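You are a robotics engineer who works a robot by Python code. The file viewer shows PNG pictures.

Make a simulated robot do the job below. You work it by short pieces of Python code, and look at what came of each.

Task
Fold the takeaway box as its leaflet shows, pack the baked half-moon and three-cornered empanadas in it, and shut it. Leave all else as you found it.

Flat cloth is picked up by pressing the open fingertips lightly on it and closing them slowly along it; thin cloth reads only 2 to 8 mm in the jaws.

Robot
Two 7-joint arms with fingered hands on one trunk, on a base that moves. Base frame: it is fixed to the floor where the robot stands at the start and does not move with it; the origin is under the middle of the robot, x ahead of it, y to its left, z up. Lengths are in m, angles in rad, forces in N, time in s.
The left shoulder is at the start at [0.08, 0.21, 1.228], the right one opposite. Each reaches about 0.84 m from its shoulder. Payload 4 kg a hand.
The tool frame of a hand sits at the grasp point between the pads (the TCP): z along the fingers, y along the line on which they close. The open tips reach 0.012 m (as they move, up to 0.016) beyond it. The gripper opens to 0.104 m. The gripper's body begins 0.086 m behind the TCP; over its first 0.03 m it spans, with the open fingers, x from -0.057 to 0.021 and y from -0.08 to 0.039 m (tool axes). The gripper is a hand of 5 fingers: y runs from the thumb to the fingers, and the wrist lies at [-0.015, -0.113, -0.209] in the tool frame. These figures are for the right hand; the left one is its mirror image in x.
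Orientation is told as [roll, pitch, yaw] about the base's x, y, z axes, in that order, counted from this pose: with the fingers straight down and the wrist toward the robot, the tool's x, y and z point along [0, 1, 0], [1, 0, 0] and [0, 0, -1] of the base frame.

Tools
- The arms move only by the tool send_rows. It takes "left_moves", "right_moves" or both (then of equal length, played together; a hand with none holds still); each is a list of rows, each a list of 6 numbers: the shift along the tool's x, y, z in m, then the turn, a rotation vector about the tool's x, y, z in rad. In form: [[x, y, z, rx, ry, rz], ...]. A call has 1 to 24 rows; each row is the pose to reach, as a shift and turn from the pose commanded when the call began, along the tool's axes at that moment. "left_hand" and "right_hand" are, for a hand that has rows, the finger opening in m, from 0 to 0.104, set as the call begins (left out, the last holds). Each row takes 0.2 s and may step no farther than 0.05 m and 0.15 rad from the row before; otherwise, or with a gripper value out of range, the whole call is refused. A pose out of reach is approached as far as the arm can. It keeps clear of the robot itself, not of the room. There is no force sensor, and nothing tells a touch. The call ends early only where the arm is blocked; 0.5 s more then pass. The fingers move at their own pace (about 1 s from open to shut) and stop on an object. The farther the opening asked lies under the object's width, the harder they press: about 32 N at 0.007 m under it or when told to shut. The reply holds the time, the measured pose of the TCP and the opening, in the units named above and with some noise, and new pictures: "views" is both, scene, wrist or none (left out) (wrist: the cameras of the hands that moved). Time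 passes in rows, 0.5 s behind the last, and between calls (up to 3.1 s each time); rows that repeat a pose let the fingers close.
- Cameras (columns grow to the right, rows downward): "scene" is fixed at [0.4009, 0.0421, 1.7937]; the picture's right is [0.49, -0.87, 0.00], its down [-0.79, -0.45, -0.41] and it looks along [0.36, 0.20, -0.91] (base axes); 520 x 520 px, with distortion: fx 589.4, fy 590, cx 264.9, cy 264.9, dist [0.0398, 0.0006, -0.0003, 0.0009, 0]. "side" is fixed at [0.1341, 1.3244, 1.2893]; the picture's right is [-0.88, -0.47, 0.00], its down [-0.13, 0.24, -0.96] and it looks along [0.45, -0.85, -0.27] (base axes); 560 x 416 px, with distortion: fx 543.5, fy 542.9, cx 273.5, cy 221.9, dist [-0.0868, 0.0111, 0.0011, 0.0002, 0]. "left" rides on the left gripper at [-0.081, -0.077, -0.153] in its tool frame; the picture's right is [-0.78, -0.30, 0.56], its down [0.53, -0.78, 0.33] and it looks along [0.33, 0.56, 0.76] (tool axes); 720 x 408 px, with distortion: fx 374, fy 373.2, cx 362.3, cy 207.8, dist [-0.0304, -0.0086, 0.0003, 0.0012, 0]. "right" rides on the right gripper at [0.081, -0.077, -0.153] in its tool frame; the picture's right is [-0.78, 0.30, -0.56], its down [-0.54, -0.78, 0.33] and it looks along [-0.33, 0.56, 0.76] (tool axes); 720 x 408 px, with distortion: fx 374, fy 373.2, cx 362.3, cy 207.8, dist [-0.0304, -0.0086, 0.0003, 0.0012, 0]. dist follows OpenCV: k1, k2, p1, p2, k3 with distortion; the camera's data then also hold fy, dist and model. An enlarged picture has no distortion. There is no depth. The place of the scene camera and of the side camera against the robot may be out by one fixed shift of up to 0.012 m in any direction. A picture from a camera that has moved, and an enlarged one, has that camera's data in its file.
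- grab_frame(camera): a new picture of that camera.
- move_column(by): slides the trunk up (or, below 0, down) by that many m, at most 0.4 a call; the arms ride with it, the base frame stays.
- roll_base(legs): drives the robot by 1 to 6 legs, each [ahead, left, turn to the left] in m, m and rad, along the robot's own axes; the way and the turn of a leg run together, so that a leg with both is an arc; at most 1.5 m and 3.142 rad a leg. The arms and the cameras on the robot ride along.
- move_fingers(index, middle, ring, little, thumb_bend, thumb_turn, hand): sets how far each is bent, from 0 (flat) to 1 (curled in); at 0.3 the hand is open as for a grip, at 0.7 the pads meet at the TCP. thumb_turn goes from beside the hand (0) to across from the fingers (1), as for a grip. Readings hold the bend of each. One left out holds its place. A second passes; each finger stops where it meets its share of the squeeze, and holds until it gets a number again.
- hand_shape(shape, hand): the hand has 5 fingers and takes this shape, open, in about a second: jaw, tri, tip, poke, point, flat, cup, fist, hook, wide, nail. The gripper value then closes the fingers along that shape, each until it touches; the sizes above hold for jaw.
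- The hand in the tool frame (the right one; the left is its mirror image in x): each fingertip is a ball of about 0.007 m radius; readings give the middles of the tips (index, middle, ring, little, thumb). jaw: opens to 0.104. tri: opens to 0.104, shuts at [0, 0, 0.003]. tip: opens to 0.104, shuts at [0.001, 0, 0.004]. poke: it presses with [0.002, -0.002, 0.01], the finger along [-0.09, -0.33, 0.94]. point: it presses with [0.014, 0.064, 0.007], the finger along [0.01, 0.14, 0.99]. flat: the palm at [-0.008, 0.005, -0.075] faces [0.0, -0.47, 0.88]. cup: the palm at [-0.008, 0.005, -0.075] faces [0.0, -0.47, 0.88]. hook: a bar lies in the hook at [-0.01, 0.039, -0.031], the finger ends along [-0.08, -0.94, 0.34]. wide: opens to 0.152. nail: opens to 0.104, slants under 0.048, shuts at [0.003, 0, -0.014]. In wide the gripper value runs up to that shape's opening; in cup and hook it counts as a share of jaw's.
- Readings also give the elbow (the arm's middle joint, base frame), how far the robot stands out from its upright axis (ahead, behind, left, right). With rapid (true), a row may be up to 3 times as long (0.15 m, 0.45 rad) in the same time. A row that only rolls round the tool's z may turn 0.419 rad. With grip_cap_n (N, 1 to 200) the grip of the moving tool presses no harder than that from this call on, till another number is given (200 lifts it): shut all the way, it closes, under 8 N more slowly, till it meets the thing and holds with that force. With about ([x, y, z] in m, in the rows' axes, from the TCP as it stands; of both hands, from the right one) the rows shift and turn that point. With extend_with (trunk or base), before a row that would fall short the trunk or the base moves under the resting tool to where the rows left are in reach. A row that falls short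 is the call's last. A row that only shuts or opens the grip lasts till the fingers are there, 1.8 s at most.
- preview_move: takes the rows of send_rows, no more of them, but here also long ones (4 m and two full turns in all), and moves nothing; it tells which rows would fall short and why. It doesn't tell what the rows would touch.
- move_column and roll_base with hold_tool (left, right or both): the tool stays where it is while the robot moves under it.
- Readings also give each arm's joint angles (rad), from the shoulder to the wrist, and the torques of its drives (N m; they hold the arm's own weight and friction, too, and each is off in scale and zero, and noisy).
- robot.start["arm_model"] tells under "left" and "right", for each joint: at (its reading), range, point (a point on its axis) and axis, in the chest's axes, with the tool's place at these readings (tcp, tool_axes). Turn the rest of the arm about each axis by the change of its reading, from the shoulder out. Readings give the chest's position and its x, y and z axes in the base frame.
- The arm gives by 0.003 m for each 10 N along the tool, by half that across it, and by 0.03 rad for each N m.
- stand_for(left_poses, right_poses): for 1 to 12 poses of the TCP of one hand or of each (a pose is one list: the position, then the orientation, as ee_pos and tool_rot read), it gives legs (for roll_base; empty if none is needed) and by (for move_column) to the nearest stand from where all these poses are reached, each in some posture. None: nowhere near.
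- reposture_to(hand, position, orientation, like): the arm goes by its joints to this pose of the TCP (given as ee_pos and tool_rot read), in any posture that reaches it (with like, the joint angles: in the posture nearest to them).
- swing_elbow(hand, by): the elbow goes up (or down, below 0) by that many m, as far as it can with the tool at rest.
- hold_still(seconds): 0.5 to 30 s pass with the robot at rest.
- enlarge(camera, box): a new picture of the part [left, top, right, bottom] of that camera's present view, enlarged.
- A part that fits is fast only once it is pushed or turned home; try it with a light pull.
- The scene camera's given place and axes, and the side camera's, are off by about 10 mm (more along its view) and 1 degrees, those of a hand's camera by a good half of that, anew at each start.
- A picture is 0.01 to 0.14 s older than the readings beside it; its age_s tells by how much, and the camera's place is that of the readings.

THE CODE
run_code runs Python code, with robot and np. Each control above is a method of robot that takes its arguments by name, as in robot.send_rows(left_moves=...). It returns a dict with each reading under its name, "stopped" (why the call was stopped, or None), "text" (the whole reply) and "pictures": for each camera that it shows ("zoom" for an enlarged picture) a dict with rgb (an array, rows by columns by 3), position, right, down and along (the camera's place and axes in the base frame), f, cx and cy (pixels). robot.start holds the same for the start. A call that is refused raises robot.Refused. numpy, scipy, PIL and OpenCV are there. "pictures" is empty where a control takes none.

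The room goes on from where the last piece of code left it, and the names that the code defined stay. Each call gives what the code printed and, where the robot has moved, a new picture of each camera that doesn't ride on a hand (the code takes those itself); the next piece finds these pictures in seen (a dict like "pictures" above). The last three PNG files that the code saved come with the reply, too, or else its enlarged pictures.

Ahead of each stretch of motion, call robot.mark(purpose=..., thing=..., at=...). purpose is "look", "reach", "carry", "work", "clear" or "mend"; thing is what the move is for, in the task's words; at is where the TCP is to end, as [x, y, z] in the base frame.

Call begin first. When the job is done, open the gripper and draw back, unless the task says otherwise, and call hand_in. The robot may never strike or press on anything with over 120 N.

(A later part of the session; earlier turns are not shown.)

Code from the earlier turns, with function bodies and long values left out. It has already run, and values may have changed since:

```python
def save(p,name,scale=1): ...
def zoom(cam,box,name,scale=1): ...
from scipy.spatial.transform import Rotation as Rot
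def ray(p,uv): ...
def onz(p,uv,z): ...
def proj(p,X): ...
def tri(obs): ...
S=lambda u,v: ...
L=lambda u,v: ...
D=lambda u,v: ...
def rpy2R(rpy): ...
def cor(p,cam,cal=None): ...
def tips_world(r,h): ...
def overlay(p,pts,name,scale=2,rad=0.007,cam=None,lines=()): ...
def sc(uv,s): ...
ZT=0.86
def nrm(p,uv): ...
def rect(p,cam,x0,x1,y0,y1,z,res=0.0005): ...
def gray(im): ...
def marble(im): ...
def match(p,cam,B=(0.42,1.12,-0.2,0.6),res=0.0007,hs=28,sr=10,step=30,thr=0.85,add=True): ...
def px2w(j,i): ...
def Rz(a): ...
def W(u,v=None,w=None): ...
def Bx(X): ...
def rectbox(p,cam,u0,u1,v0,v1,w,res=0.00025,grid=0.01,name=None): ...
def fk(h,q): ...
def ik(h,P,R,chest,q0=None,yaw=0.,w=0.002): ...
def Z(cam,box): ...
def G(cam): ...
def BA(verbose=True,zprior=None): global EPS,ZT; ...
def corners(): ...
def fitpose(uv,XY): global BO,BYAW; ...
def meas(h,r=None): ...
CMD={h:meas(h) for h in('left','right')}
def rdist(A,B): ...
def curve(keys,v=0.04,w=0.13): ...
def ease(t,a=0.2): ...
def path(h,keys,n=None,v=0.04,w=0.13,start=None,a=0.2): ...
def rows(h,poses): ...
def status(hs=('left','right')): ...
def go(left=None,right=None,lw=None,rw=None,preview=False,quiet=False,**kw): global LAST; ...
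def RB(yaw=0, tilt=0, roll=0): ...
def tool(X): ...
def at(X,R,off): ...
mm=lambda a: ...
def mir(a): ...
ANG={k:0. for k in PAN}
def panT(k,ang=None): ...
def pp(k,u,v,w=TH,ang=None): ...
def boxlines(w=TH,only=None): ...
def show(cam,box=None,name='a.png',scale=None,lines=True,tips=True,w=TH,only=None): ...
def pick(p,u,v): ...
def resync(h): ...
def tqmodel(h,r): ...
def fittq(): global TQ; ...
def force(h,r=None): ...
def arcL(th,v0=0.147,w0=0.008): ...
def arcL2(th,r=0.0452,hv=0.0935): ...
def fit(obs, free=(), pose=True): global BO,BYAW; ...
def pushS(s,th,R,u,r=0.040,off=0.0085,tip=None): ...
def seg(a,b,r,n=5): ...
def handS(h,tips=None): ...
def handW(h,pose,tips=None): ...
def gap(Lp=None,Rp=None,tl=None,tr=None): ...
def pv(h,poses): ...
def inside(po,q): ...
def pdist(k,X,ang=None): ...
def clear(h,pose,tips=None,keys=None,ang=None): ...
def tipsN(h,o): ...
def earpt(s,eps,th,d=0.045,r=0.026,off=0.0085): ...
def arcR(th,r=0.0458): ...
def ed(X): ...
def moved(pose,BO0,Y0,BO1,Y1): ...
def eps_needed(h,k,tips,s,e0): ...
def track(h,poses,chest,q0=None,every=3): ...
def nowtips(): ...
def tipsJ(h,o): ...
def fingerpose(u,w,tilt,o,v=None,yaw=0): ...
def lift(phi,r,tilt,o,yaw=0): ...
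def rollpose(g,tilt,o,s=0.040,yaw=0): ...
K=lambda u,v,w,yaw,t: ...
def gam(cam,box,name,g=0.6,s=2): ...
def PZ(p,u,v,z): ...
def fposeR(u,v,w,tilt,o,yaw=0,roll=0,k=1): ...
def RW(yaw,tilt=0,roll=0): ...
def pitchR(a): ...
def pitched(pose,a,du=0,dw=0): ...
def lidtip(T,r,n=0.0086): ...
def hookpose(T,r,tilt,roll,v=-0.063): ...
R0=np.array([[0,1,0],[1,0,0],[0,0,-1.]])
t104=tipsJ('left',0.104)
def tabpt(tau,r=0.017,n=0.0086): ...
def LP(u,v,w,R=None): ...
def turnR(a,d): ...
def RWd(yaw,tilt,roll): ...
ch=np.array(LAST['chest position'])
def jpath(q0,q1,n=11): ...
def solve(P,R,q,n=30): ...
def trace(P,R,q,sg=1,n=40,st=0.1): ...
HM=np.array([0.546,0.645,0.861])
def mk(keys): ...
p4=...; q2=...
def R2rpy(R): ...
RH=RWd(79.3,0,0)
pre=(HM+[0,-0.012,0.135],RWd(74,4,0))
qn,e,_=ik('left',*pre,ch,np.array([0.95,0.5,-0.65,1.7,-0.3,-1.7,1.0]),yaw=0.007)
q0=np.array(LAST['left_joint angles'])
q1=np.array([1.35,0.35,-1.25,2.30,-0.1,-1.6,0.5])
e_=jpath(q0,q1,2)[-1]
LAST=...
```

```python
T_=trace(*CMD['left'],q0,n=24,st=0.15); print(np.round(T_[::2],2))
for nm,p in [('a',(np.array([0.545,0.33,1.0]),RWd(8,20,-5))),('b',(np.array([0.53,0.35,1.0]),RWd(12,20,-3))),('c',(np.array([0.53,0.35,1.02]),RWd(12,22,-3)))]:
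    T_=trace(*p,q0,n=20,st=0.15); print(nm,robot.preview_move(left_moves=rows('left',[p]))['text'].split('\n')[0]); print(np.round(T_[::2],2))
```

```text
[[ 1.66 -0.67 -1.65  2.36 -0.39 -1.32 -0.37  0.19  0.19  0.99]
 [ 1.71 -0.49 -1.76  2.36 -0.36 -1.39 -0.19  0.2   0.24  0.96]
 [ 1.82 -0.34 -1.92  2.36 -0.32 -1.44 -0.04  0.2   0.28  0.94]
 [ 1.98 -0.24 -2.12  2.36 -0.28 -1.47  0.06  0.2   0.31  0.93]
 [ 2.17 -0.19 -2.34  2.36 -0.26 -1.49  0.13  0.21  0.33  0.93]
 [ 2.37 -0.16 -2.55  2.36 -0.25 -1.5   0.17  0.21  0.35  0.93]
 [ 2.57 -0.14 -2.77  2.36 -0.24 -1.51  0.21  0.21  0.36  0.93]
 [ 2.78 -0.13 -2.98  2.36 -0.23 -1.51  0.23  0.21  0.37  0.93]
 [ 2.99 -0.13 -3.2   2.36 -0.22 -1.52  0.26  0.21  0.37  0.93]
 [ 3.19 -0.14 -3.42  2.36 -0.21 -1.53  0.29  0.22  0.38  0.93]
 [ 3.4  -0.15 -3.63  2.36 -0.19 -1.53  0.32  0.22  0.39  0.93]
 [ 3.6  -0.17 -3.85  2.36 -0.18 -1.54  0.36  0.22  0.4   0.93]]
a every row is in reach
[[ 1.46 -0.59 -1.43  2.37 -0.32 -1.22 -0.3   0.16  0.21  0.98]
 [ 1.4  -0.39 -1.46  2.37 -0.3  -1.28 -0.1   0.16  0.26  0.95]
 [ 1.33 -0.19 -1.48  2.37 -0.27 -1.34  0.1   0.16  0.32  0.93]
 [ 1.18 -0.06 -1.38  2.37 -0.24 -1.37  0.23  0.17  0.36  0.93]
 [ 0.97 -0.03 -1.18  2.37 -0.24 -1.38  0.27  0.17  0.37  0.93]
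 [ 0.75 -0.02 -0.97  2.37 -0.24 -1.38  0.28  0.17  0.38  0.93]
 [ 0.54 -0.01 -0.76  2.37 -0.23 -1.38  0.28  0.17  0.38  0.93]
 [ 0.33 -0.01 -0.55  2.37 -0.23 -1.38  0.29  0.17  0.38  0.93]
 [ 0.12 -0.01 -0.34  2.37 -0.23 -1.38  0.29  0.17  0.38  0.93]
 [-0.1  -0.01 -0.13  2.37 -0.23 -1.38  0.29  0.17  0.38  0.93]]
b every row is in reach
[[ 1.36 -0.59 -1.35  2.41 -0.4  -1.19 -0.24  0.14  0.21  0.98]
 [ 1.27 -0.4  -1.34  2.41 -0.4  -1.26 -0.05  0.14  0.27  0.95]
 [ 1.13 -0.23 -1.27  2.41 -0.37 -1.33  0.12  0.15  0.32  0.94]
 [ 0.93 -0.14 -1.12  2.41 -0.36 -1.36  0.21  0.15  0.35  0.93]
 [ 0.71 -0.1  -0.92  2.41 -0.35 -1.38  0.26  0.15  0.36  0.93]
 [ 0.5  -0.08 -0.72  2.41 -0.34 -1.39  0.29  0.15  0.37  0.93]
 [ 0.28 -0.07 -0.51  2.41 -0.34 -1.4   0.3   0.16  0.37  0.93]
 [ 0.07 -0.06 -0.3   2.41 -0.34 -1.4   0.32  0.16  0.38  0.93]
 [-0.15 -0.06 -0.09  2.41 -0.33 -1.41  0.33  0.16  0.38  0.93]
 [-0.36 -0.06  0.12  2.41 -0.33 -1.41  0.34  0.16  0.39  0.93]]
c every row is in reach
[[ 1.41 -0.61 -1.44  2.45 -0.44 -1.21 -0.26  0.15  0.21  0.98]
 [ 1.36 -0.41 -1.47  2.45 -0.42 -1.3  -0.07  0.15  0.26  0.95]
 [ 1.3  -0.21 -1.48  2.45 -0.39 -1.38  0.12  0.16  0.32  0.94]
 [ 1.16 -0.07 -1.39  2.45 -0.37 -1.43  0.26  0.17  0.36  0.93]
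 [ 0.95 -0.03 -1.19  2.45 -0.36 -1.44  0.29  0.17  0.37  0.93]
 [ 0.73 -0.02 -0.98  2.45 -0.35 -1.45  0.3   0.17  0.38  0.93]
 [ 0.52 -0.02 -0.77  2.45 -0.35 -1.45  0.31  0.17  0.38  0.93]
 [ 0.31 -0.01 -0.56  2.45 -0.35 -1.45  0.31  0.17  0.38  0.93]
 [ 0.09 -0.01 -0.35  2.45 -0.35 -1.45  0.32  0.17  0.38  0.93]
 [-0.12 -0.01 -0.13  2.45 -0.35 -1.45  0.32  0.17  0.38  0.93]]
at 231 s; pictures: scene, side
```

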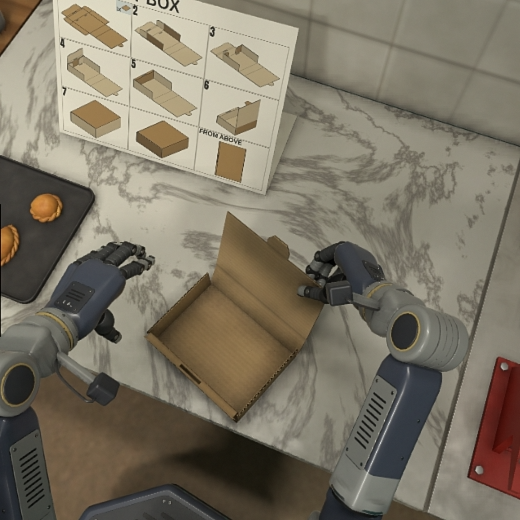

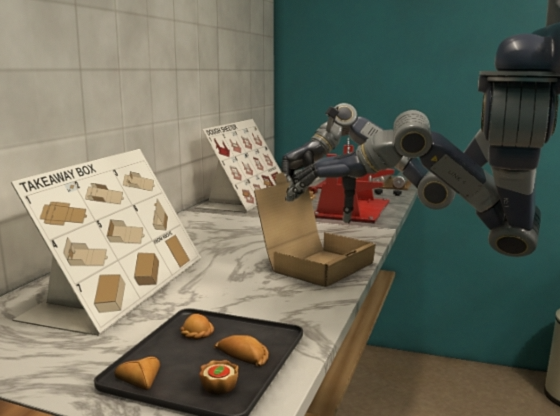

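```python
pa_=(np.array([0.547,0.332,1.003]),RWd(8,20,-5))
robot.mark(purpose='mend',thing='half-moon empanada (free the left elbow to reach it)',at=[float(x) for x in pa_[0]])
r=go(left=path('left',[pa_],n=2,a=0)); print(r['left_joint angles'])
r=robot.swing_elbow(hand='left',by=-0.07); LAST=r; print(r['stopped'],r['left_joint angles'],r['left_elbow'],r['clock']); status(('left',))
PL=path('left',[(np.array([0.540,0.44,0.995]),RWd(24,16,-2)),(np.array([0.543,0.575,0.968]),RWd(58,6,0)),(HM+[0,0,0.072],RH)],v=0.034,w=0.125,a=0.2)
r=go(left=PL,preview=True)
```

```text
left box [  1.  107.4 153.6] dev mm [-0.9 -0.7  0.3] rot [0.    0.    0.001] w 0.0966 tips(box) [[54.4, 119.1, 171.6], [-51.7, 88.6, 132.4]] tq [0.21, -3.69, -2.98, 4.56, 0.52, 1.1, -0.02]
right box [202.1 -59.8 156.2] dev mm [1.4 0.5 1.1] rot [ 0.002 -0.    -0.005] w 0.0006 tips(box) [[199.7, -60.5, 162.8], [185.1, -61.9, 157.9]] tq [-0.3, 12.29, 0.69, 3.95, 0.41, 0.32, -0.24]
[1.489, -0.611, -1.445, 2.382, -0.319, -1.232, -0.326]
None [1.428, -0.239, -1.541, 2.382, -0.279, -1.347, 0.045] [0.1664, 0.3048, 0.9377] 232.6
left box [  0.8 109.7 154.6] dev mm [-0.6  1.6  1.3] rot [0.002 0.    0.003] w 0.0966 tips(box) [[54.2, 121.5, 172.6], [-51.8, 90.9, 133.4]] tq [-0.35, -1.9, -1.21, 4.79, 0.22, 1.2, 0.02]
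15 rows: left hand would fall short: row 6, 7, 8, 9, 10, 11, 12, 13, 14, 15 (row 6: joint 1 at its end (1 is at the shoulder); short by 0.028 m and 0.105 rad; another posture of the arm reaches the last pose; with extend_with the robot looks for a place from which the rows are in reach)
left fingertips at the last pose, as now bent (base frame): [[0.562, 0.701, 0.931], [0.546, 0.707, 0.93], [0.53, 0.711, 0.934], [0.514, 0.711, 0.953], [0.535, 0.589, 0.933]]
at 233 s; pictures: scene, side
```

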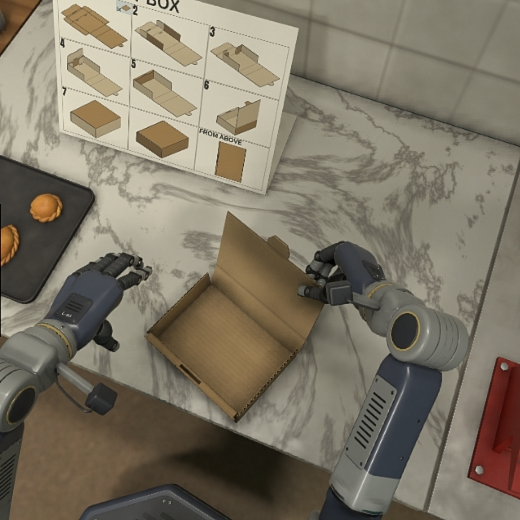

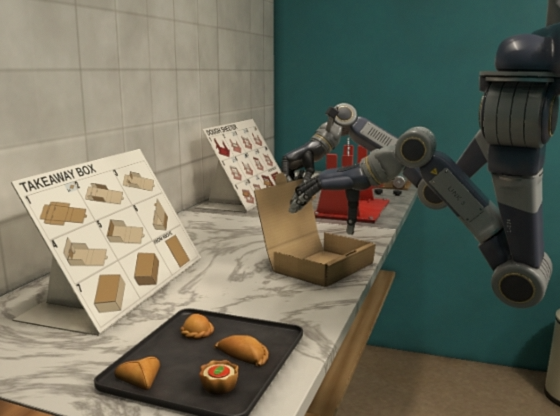

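```python
q0=np.array(LAST['left_joint angles'])
pre=(HM+[0,-0.006,0.085],RWd(77,2,0))
qn,e,_=ik('left',*pre,ch,np.array([1.05,0.5,-0.75,1.7,-0.2,-1.7,1.0]),yaw=0.007); print(np.round(qn,2),e)
for q1 in (qn,np.array([1.3,0.4,-1.15,2.2,-0.1,-1.65,0.6])):
    for p in jpath(q0,q1,7):
        X,rr=handW('left',p,t104); print('  ',np.round(p[0],3),np.round(np.degrees(Rot.from_matrix(p[1]@R0.T).as_euler('xyz'))),'low',round((X[:,2]-rr).min()-ZT,3))
    print()
for nm,ks_ in [('x',[(np.array([0.525,0.38,0.975]),RWd(16,20,-2)),(np.array([0.52,0.47,0.96]),RWd(34,16,0)),(np.array([0.535,0.575,0.95]),RWd(60,7,0)),(HM+[0,0,0.072],RH)]),
               ('y',[(np.array([0.51,0.37,0.975]),RWd(16,20,-2)),(np.array([0.495,0.46,0.96]),RWd(36,18,0)),(np.array([0.52,0.57,0.95]),RWd(60,9,0)),(HM+[0,0,0.072],RH)])]:
    PL=path('left',ks_,v=0.034,w=0.125,a=0.2); q=q0.copy(); o_=[]
    for p in PL: q,e,_=ik('left',*p,ch,q,yaw=0.007); o_.append(np.round(q[:3],2).tolist())
    print(nm,o_,robot.preview_move(left_moves=rows('left',PL))['text'].split('\n')[0])
```

```text
[ 1.01  0.59 -0.75  1.75 -0.2  -1.84  0.97] 4.813155213443195e-06
   [0.544 0.335 1.006] [ -5. -20.   9.] low 0.126
   [0.54  0.375 0.953] [ -2. -11.  15.] low 0.083
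   [0.535 0.426 0.918] [ 1. -5. 25.] low 0.054
   [0.533 0.484 0.902] [ 3. -1. 37.] low 0.041
   [0.534 0.542 0.903] [ 5. -1. 50.] low 0.042
   [0.538 0.594 0.919] [ 3. -2. 63.] low 0.057
   [0.546 0.639 0.946] [-0. -2. 77.] low 0.084

   [0.544 0.335 1.006] [ -5. -20.   9.] low 0.126
   [0.542 0.362 0.986] [ -4. -17.  12.] low 0.11
   [0.54  0.392 0.972] [ -3. -14.  17.] low 0.099
   [0.538 0.425 0.965] [ -1. -12.  22.] low 0.093
   [0.538 0.459 0.964] [ -1. -11.  27.] low 0.093
   [0.538 0.494 0.97 ] [ -0. -11.  33.] low 0.099
   [0.54  0.528 0.982] [ -0. -12.  40.] low 0.11

x [[1.34, -0.26, -1.44], [1.2, -0.38, -1.23], [1.13, -0.47, -1.08], [1.2, -0.45, -1.07], [1.31, -0.39, -1.12], [1.44, -0.29, -1.22], [1.41, -0.01, -1.26], [1.28, 0.22, -1.15], [1.2, 0.35, -1.05], [1.14, 0.44, -0.97], [1.11, 0.51, -0.9], [1.08, 0.57, -0.85], [1.06, 0.6, -0.81], [1.05, 0.61, -0.8]] every row is in reach
y [[1.34, -0.27, -1.44], [1.17, -0.4, -1.23], [1.05, -0.53, -1.04], [1.05, -0.58, -0.98], [1.1, -0.59, -0.97], [1.19, -0.56, -0.99], [1.32, -0.5, -1.06], [1.54, -0.38, -1.25], [1.36, 0.09, -1.19], [1.24, 0.29, -1.08], [1.18, 0.4, -0.99], [1.12, 0.49, -0.91], [1.08, 0.56, -0.85], [1.06, 0.6, -0.81], [1.05, 0.61, -0.8]] every row is in reach
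at 236 s; pictures: scene, side
```

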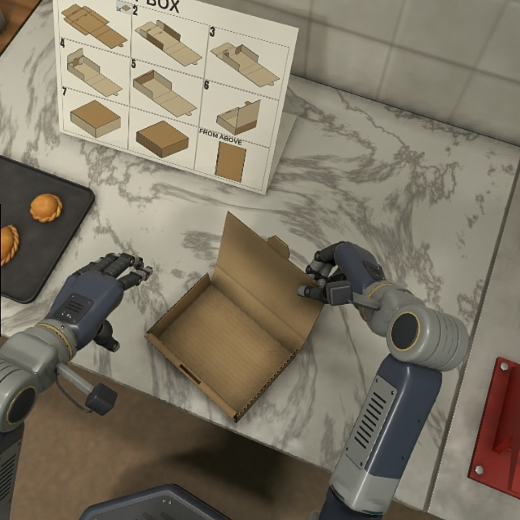

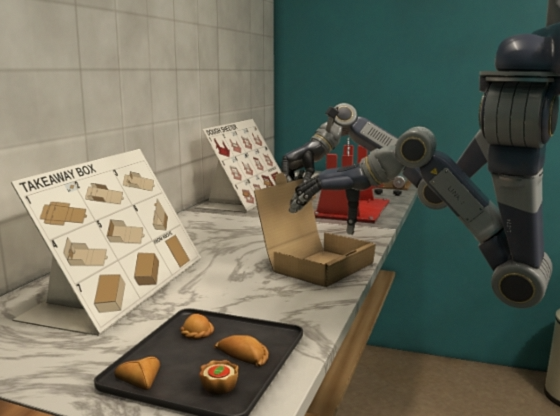

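```python
PL=path('left',[(np.array([0.525,0.38,0.975]),RWd(16,20,-2)),(np.array([0.52,0.47,0.96]),RWd(34,16,0)),(np.array([0.535,0.575,0.95]),RWd(60,7,0)),(HM+[0,0,0.068],RH)],v=0.034,w=0.125,a=0.2)
robot.mark(purpose='reach',thing='half-moon empanada',at=[float(x) for x in HM])
r=go(left=PL,lw=0.08); print(r['left_joint angles'],r['clock'])
pl=show('left',None,'a.png',lines=False)
e2=show('side',[130,260,310,400],'b.png',lines=False)
```

```text
left box [-63.4 418.   80. ] dev mm [-0.8  3.5  0.7] rot [-0.001  0.003 -0.003] w 0.0814 tips(box) [[-57.7, 465.5, 75.6], [-63.2, 369.8, 77.5]] tq [-0.12, 8.71, 2.0, 5.01, -1.02, 0.53, -0.02]
right box [201.1 -58.6 157.3] dev mm [0.7 1.9 2.2] rot [0.005 0.003 0.001] w 0.0006 tips(box) [[198.8, -59.2, 163.9], [184.2, -60.8, 159.0]] tq [-0.5, 12.25, 0.53, 3.99, 0.49, 0.26, -0.2]
[1.089, 0.611, -0.829, 1.712, -0.133, -1.831, 1.037] 239.4
at 239 s; pictures: scene, side, a.png, b.png
```

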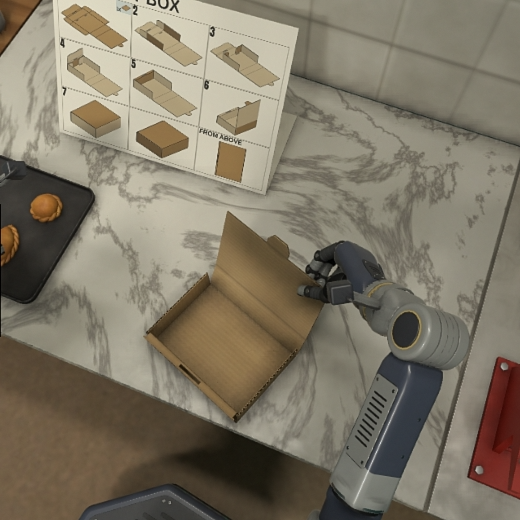

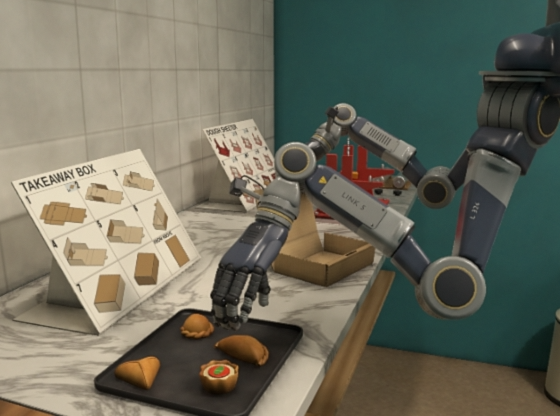

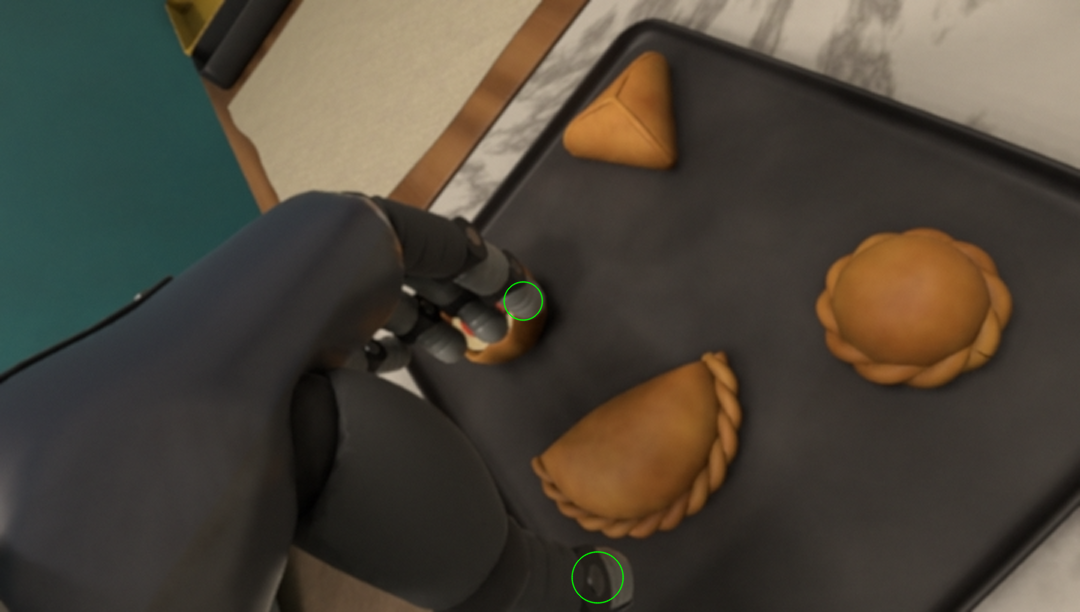

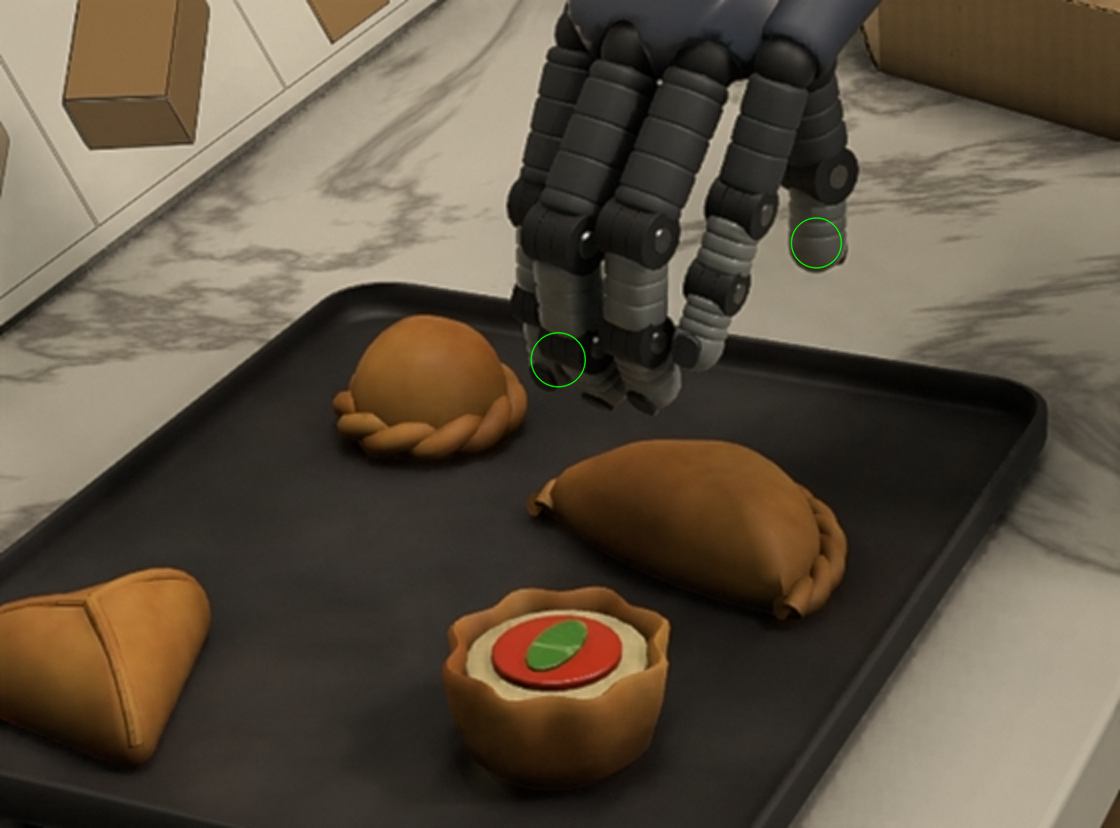

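```python
z1=show('left',[335,210,515,380],'a.png',lines=False,tips=False)
z2=show('left',[355,15,475,125],'b.png',lines=False,tips=False)
z3=show('side',[105,345,175,400],'c.png',lines=False,tips=False)
for n,a,b in [('hmA',(712,355),(535,505)),('hmB',(535,464),(786,608)),('triTop',(616,97),(90,595)),('triB',(568,140),(140,755)),('triC',(671,160),(205,600))]:
    X,res=tri([pick(pl,*a),pick(e2,*b)]); print(n,np.round(X,4),np.round(res,4))
print([PZ(pl,*uv,.8585).tolist() for uv in [(740,415),(727,478),(700,510),(672,529),(640,536),(595,531),(560,508)]])
print('belly',[PZ(pl,*uv,.868).tolist() for uv in [(660,375),(620,394),(580,421)]])
print('belly side',[PZ(e2,*uv,.857).tolist() for uv in [(600,545),(660,575),(730,597)]])
```

```text
hmA [0.5936 0.6594 0.8587] [0.0001 0.0001]
hmB [0.5018 0.6751 0.8599] [0.0015 0.0015]
triTop [0.6425 0.784  0.8809] [0.0007 0.0007]
triB [0.6095 0.8088 0.8605] [0.0033 0.0033]
triC [0.6392 0.7463 0.8614] [0.001 0.001]
[[0.5867, 0.6335, 0.8585], [0.5679, 0.6183, 0.8585], [0.5523, 0.6152, 0.8585], [0.5388, 0.6159, 0.8585], [0.526, 0.6212, 0.8585], [0.51, 0.6338, 0.8585], [0.5007, 0.6511, 0.8585]]
belly [[0.5733, 0.6633, 0.868], [0.5549, 0.6687, 0.868], [0.5334, 0.6715, 0.868]]
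belly side [[0.5669, 0.667, 0.857], [0.5438, 0.673, 0.857], [0.5213, 0.674, 0.857]]
at 239 s; pictures: a.png, b.png, c.png
```

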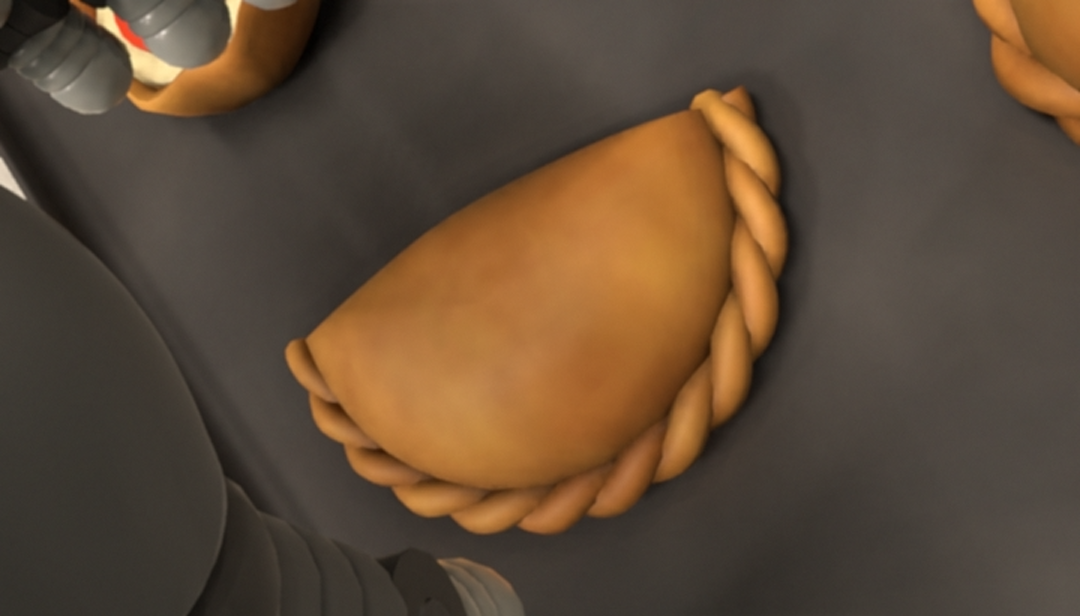

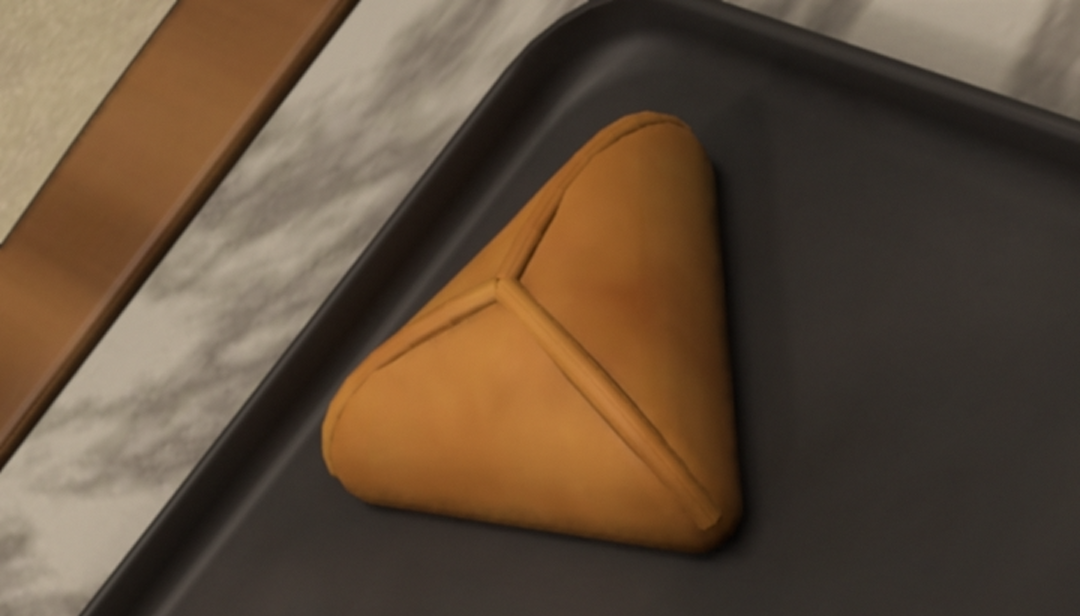

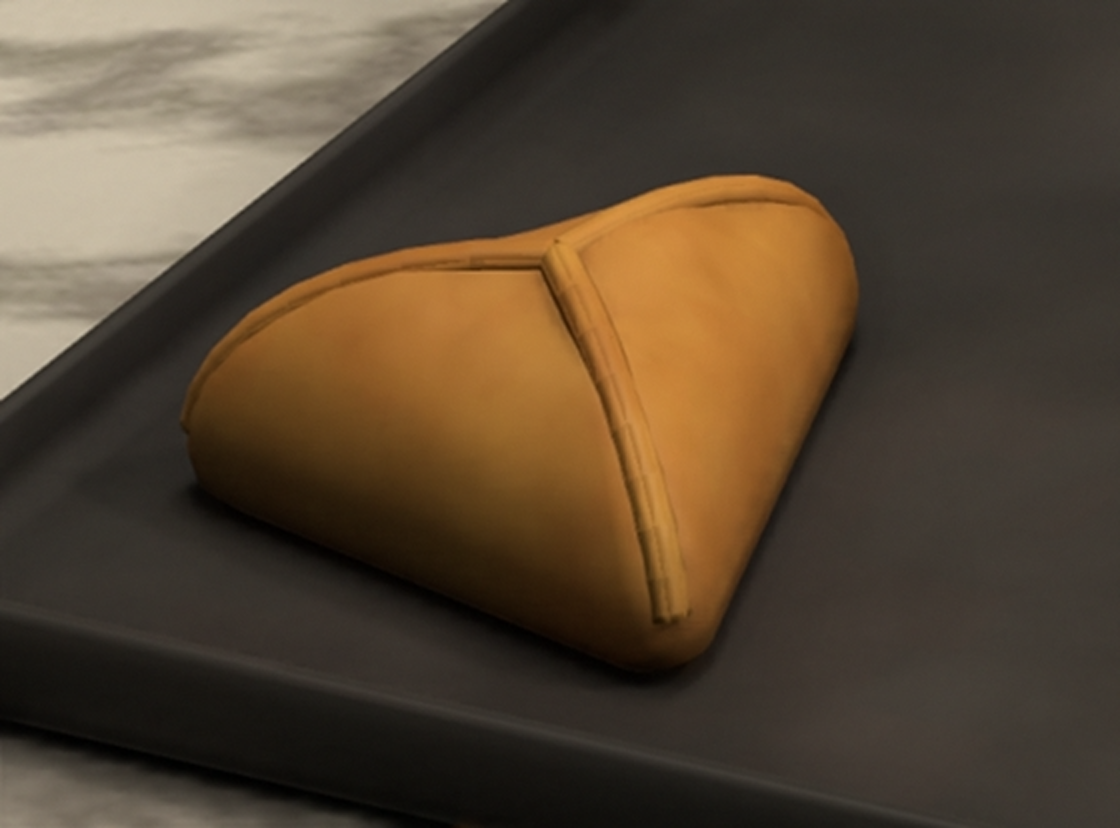

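```python
RH=RWd(80.3,0,0); GH=(np.array([0.5488,0.6420,0.8665]),RH)
PL=path('left',[GH],n=5,a=0.25)
robot.mark(purpose='reach',thing='half-moon empanada',at=[float(x) for x in GH[0]])
r=go(left=PL,lw=0.073); print(force('left'),np.round(tips_world(r,'left'),4))
if not r['stopped']:
    r=go(left=[GH],lw=0.0,grip_cap_n=7); print(r['clock'],r['left_fingertips'],force('left'))
pl=show('left',None,'a.png',lines=False)
e2=show('side',[190,300,300,385],'b.png',lines=False)
```

```text
left box [-59.8 414.3  17.2] dev mm [-0.8  2.2  0.4] rot [-0.001  0.001 -0.004] w 0.072 tips(box) [[-54.5, 457.9, 14.3], [-58.3, 369.3, 14.4]] tq [-0.06, 8.06, 1.77, 5.45, -1.14, 0.48, -0.01]
right box [201.1 -58.5 157.3] dev mm [0.7 2.  2.2] rot [0.005 0.003 0.001] w 0.0006 tips(box) [[198.7, -59.2, 163.9], [184.2, -60.7, 159.0]] tq [-0.43, 12.27, 0.42, 4.26, 0.47, 0.25, -0.23]
[ 0.1 -1.2 -0.5] [[0.5619 0.6858 0.864 ]
 [0.5449 0.6895 0.8633]
 [0.5282 0.6915 0.8664]
 [0.5139 0.6969 0.8808]
 [0.5404 0.5997 0.864 ]]
left box [-60.  412.8  17.7] dev mm [-1.3  0.7  0.9] rot [-0.001  0.001 -0.004] w 0.0466 tips(box) [[-55.1, 442.1, 13.5], [-58.6, 379.5, 15.0]] tq [-0.22, 8.4, 2.0, 5.08, -0.91, 0.33, -0.04]
right box [201.  -58.5 157.3] dev mm [0.6 2.  2.2] rot [0.005 0.003 0.001] w 0.0006 tips(box) [[198.6, -59.2, 163.9], [184.1, -60.7, 159.0]] tq [-0.44, 12.35, 0.43, 4.34, 0.42, 0.27, -0.25]
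242.3 [[-0.0057, 0.0292, 0.0042], [0.0095, 0.0298, 0.0037], [0.0268, 0.0268, 0.0], [0.0423, 0.0277, -0.0122], [-0.0004, -0.0333, 0.0028]] [ 0.3 -1.   0. ]
at 242 s; pictures: scene, side, a.png, b.png
```

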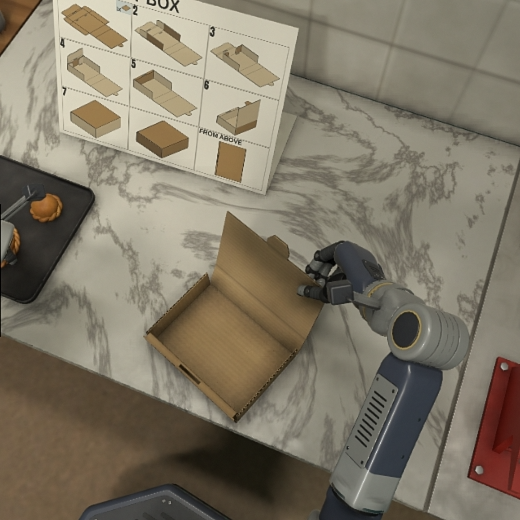

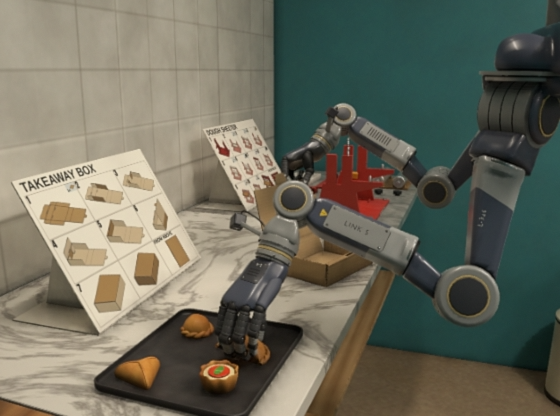

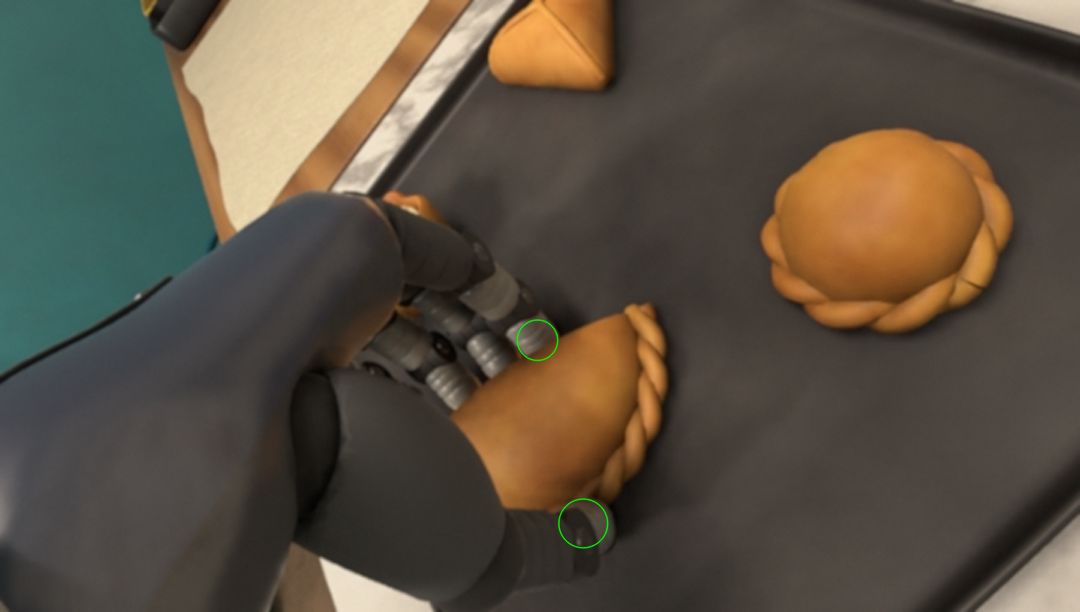

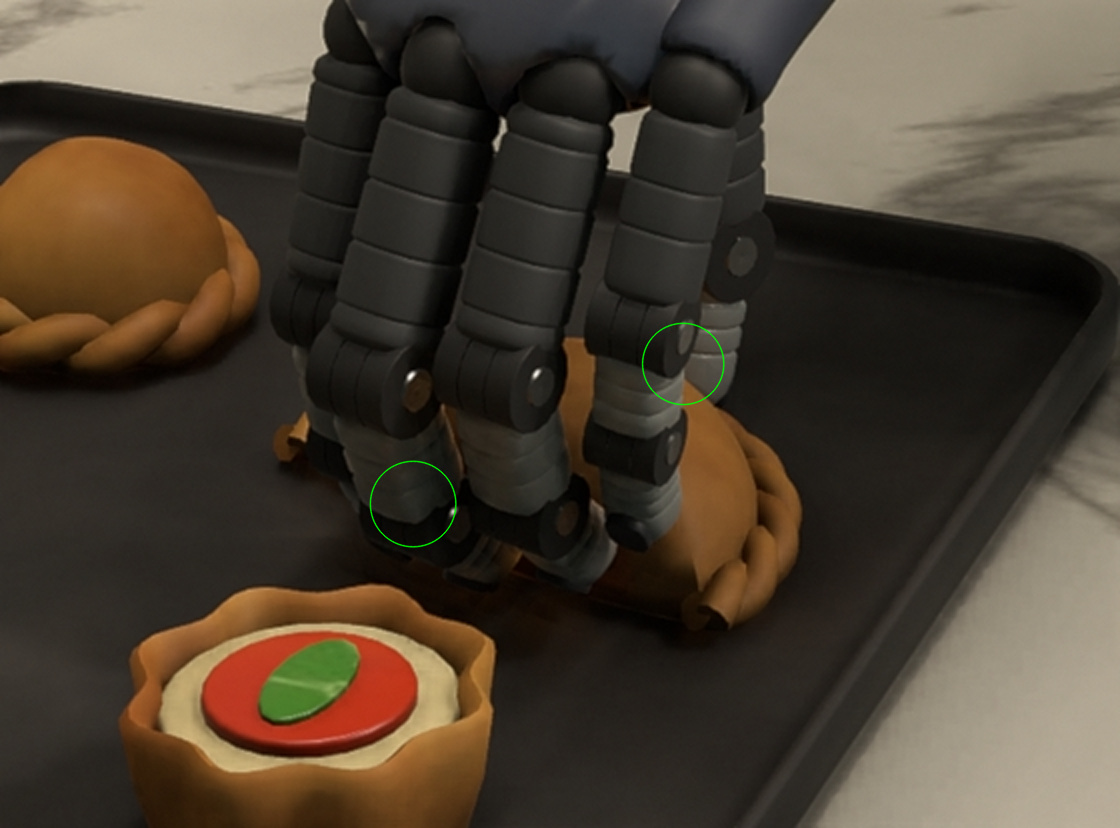

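```python
X,res=tri([pick(pl,640,306),pick(e2,285,440)]); print(np.round(X,4),res,'tool',np.round((X-meas('left')[0])@meas('left')[1],4))
print(PZ(e2,700,610,0.8595))
for uv in [(667,380),(650,440),(612,497)]:
    X=PZ(pl,*uv,.8585); print(X,np.round((X-meas('left')[0])@meas('left')[1],4))
print(nowtips()['left'])
z1=show('left',[300,190,470,390],'a.png',lines=False,tips=False)
z2=show('scene',[0,200,70,290],'b.png',lines=False,tips=False)
```

```text
[0.5931 0.6559 0.8589] [0.00026398412095545755, 0.0002639841209555036] tool [-0.0426  0.0209  0.0084]
[0.503  0.6721 0.8595]
[0.5855 0.6302 0.8585] [-0.0396 -0.0057  0.0089]
[0.5708 0.6191 0.8585] [-0.027  -0.0192  0.0089]
[0.5515 0.6127 0.8585] [-0.0091 -0.0288  0.0089]
[[-0.0052  0.0303  0.0035]
 [ 0.0103  0.0317  0.0035]
 [ 0.028   0.0287 -0.0005]
 [ 0.0422  0.0283 -0.0125]
 [ 0.0005 -0.0315  0.0025]]
at 242 s; pictures: scene, side, a.png, b.png
```

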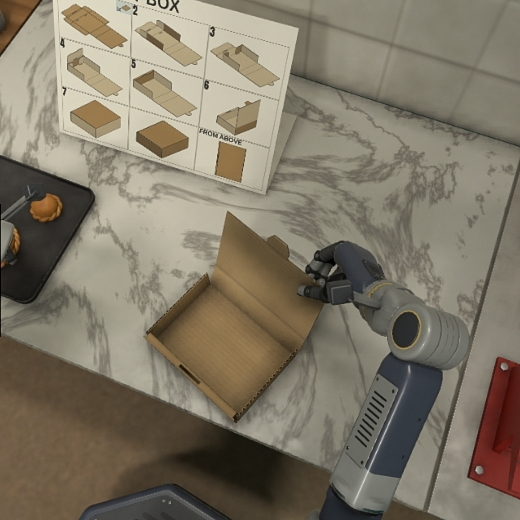

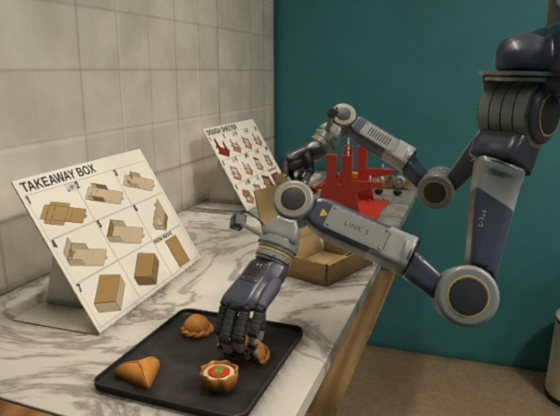

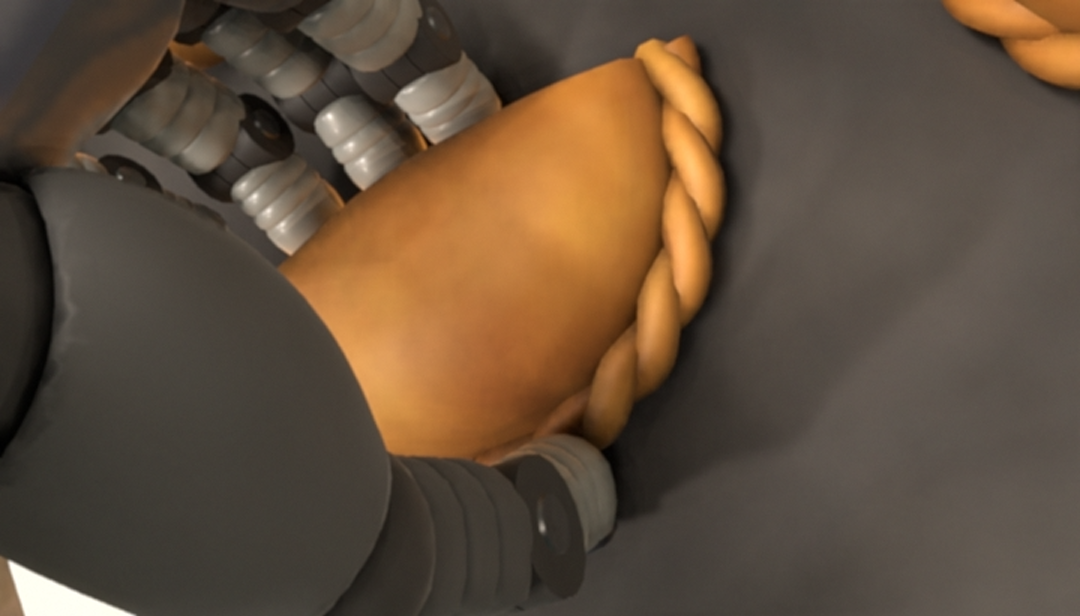

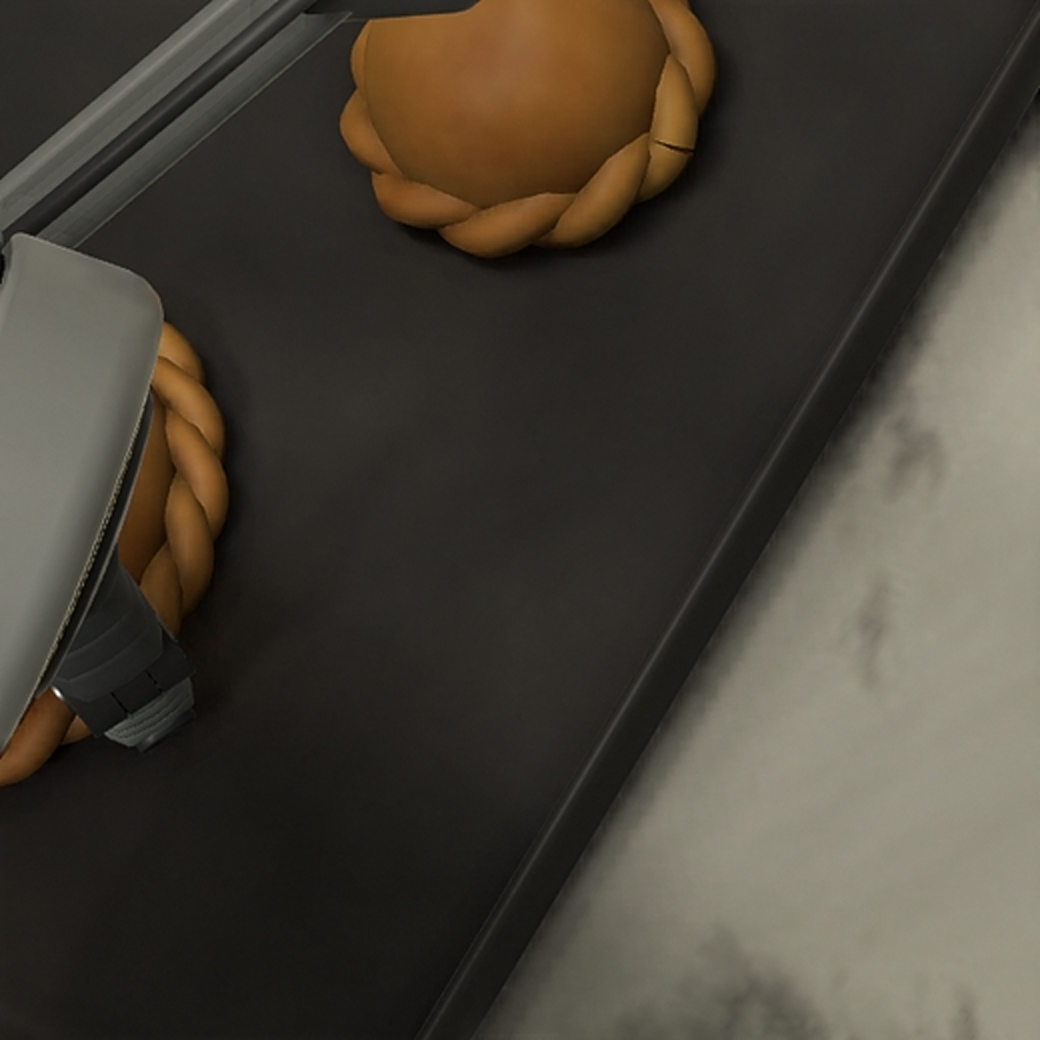

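```python
robot.mark(purpose='carry',thing='half-moon empanada',at=[float(x) for x in W(0.080,0.035,0.016)])
PL=path('left',[(GH[0]+[0,0,0.02],RH)],n=4,a=0.25)
r=go(left=PL); print(r['left_fingertips'],force('left'))
z1=show('left',[300,190,470,390],'a.png',lines=False,tips=False)
e2=show('side',[190,295,300,380],'b.png',lines=False,tips=False)
```

```text
left box [-58.5 412.6  38. ] dev mm [0.1 0.2 1.2] rot [-0.001  0.001 -0.004] w 0.0403 tips(box) [[-53.4, 439.8, 34.2], [-58.3, 383.5, 34.3]] tq [-0.33, 9.11, 2.05, 5.23, -1.12, 0.42, 0.02]
right box [201.  -58.4 157.2] dev mm [0.7 2.1 2.1] rot [0.005 0.003 0.001] w 0.0006 tips(box) [[198.7, -59.1, 163.8], [184.1, -60.6, 158.9]] tq [-0.37, 11.95, 0.53, 4.34, 0.48, 0.27, -0.24]
[[-0.0058, 0.0271, 0.0038], [0.0111, 0.0269, 0.0038], [0.0269, 0.0262, 0.0002], [0.042, 0.0222, -0.0121], [0.0006, -0.0291, 0.0038]] [ 0.2 -1.  -1.3]
at 244 s; pictures: scene, side, a.png, b.png
```

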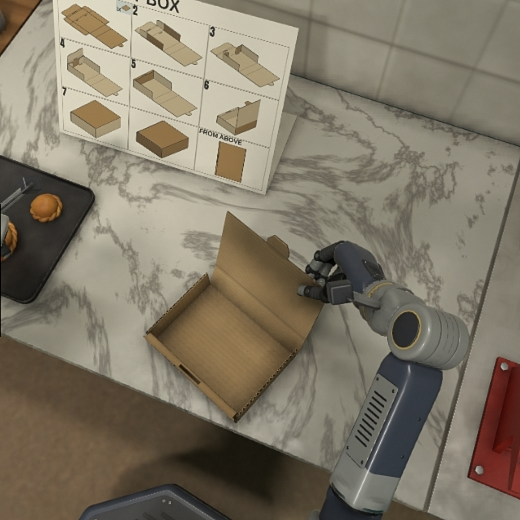

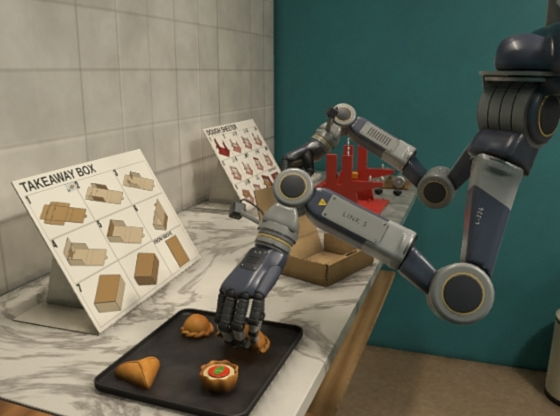

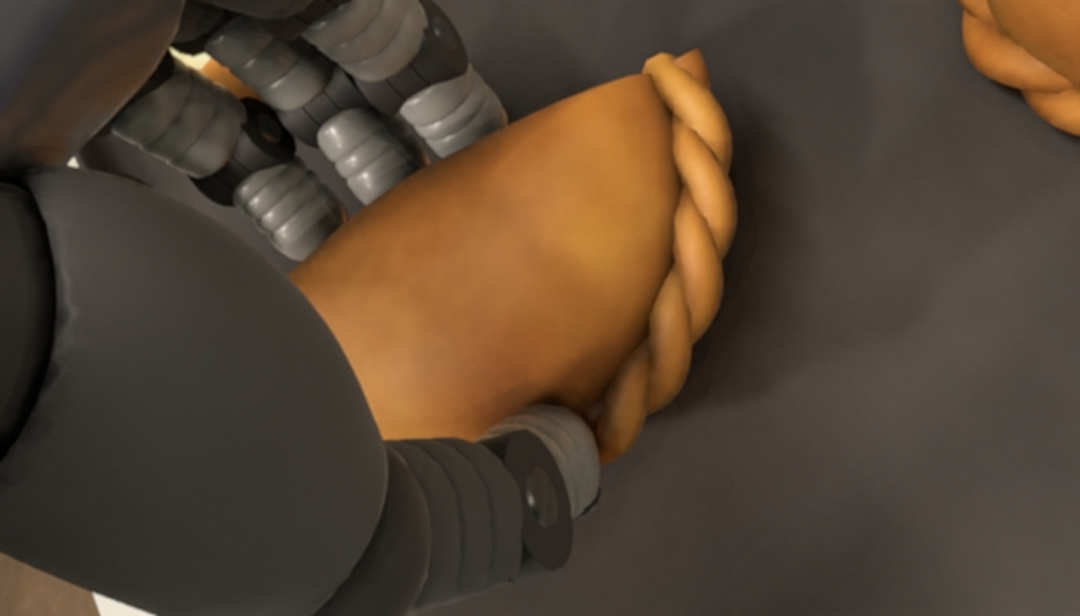

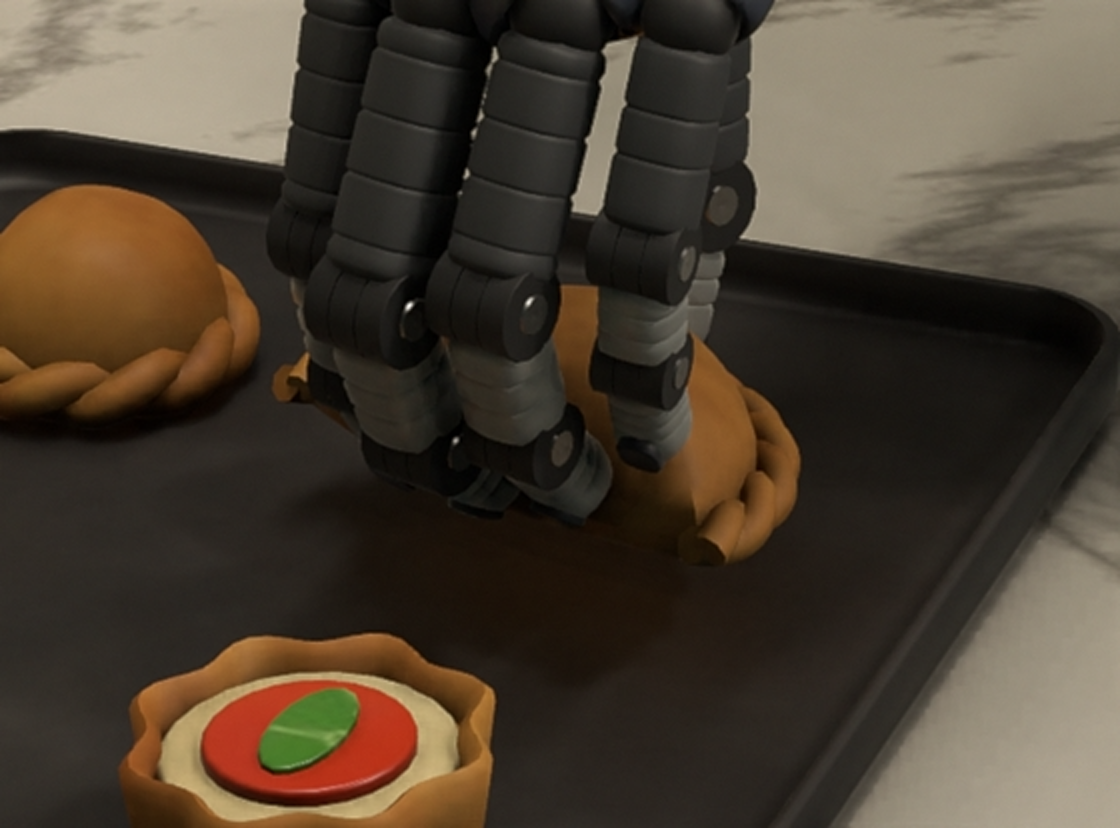

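```python
X,res=tri([pick(z1,680,58),pick(e2,287,385)]); print(np.round(X,4),res,'tool',np.round((X-meas('left')[0])@meas('left')[1],4))
print(nowtips()['left'])
z2=show('scene',[0,200,70,290],'b.png',lines=False,tips=False)
z3=show('left',[300,190,470,390],'a.png',lines=False,tips=False)
```

```text
[0.5945 0.6532 0.8768] [0.00032274199432987086, 0.00032274199432977307] tool [-0.043   0.0187  0.0109]
[[-0.0055  0.0283  0.0035]
 [ 0.0118  0.0284  0.0035]
 [ 0.0279  0.0277 -0.0005]
 [ 0.0423  0.0232 -0.0125]
 [ 0.0002 -0.0274  0.0025]]
at 244 s; pictures: scene, side, b.png, a.png
```

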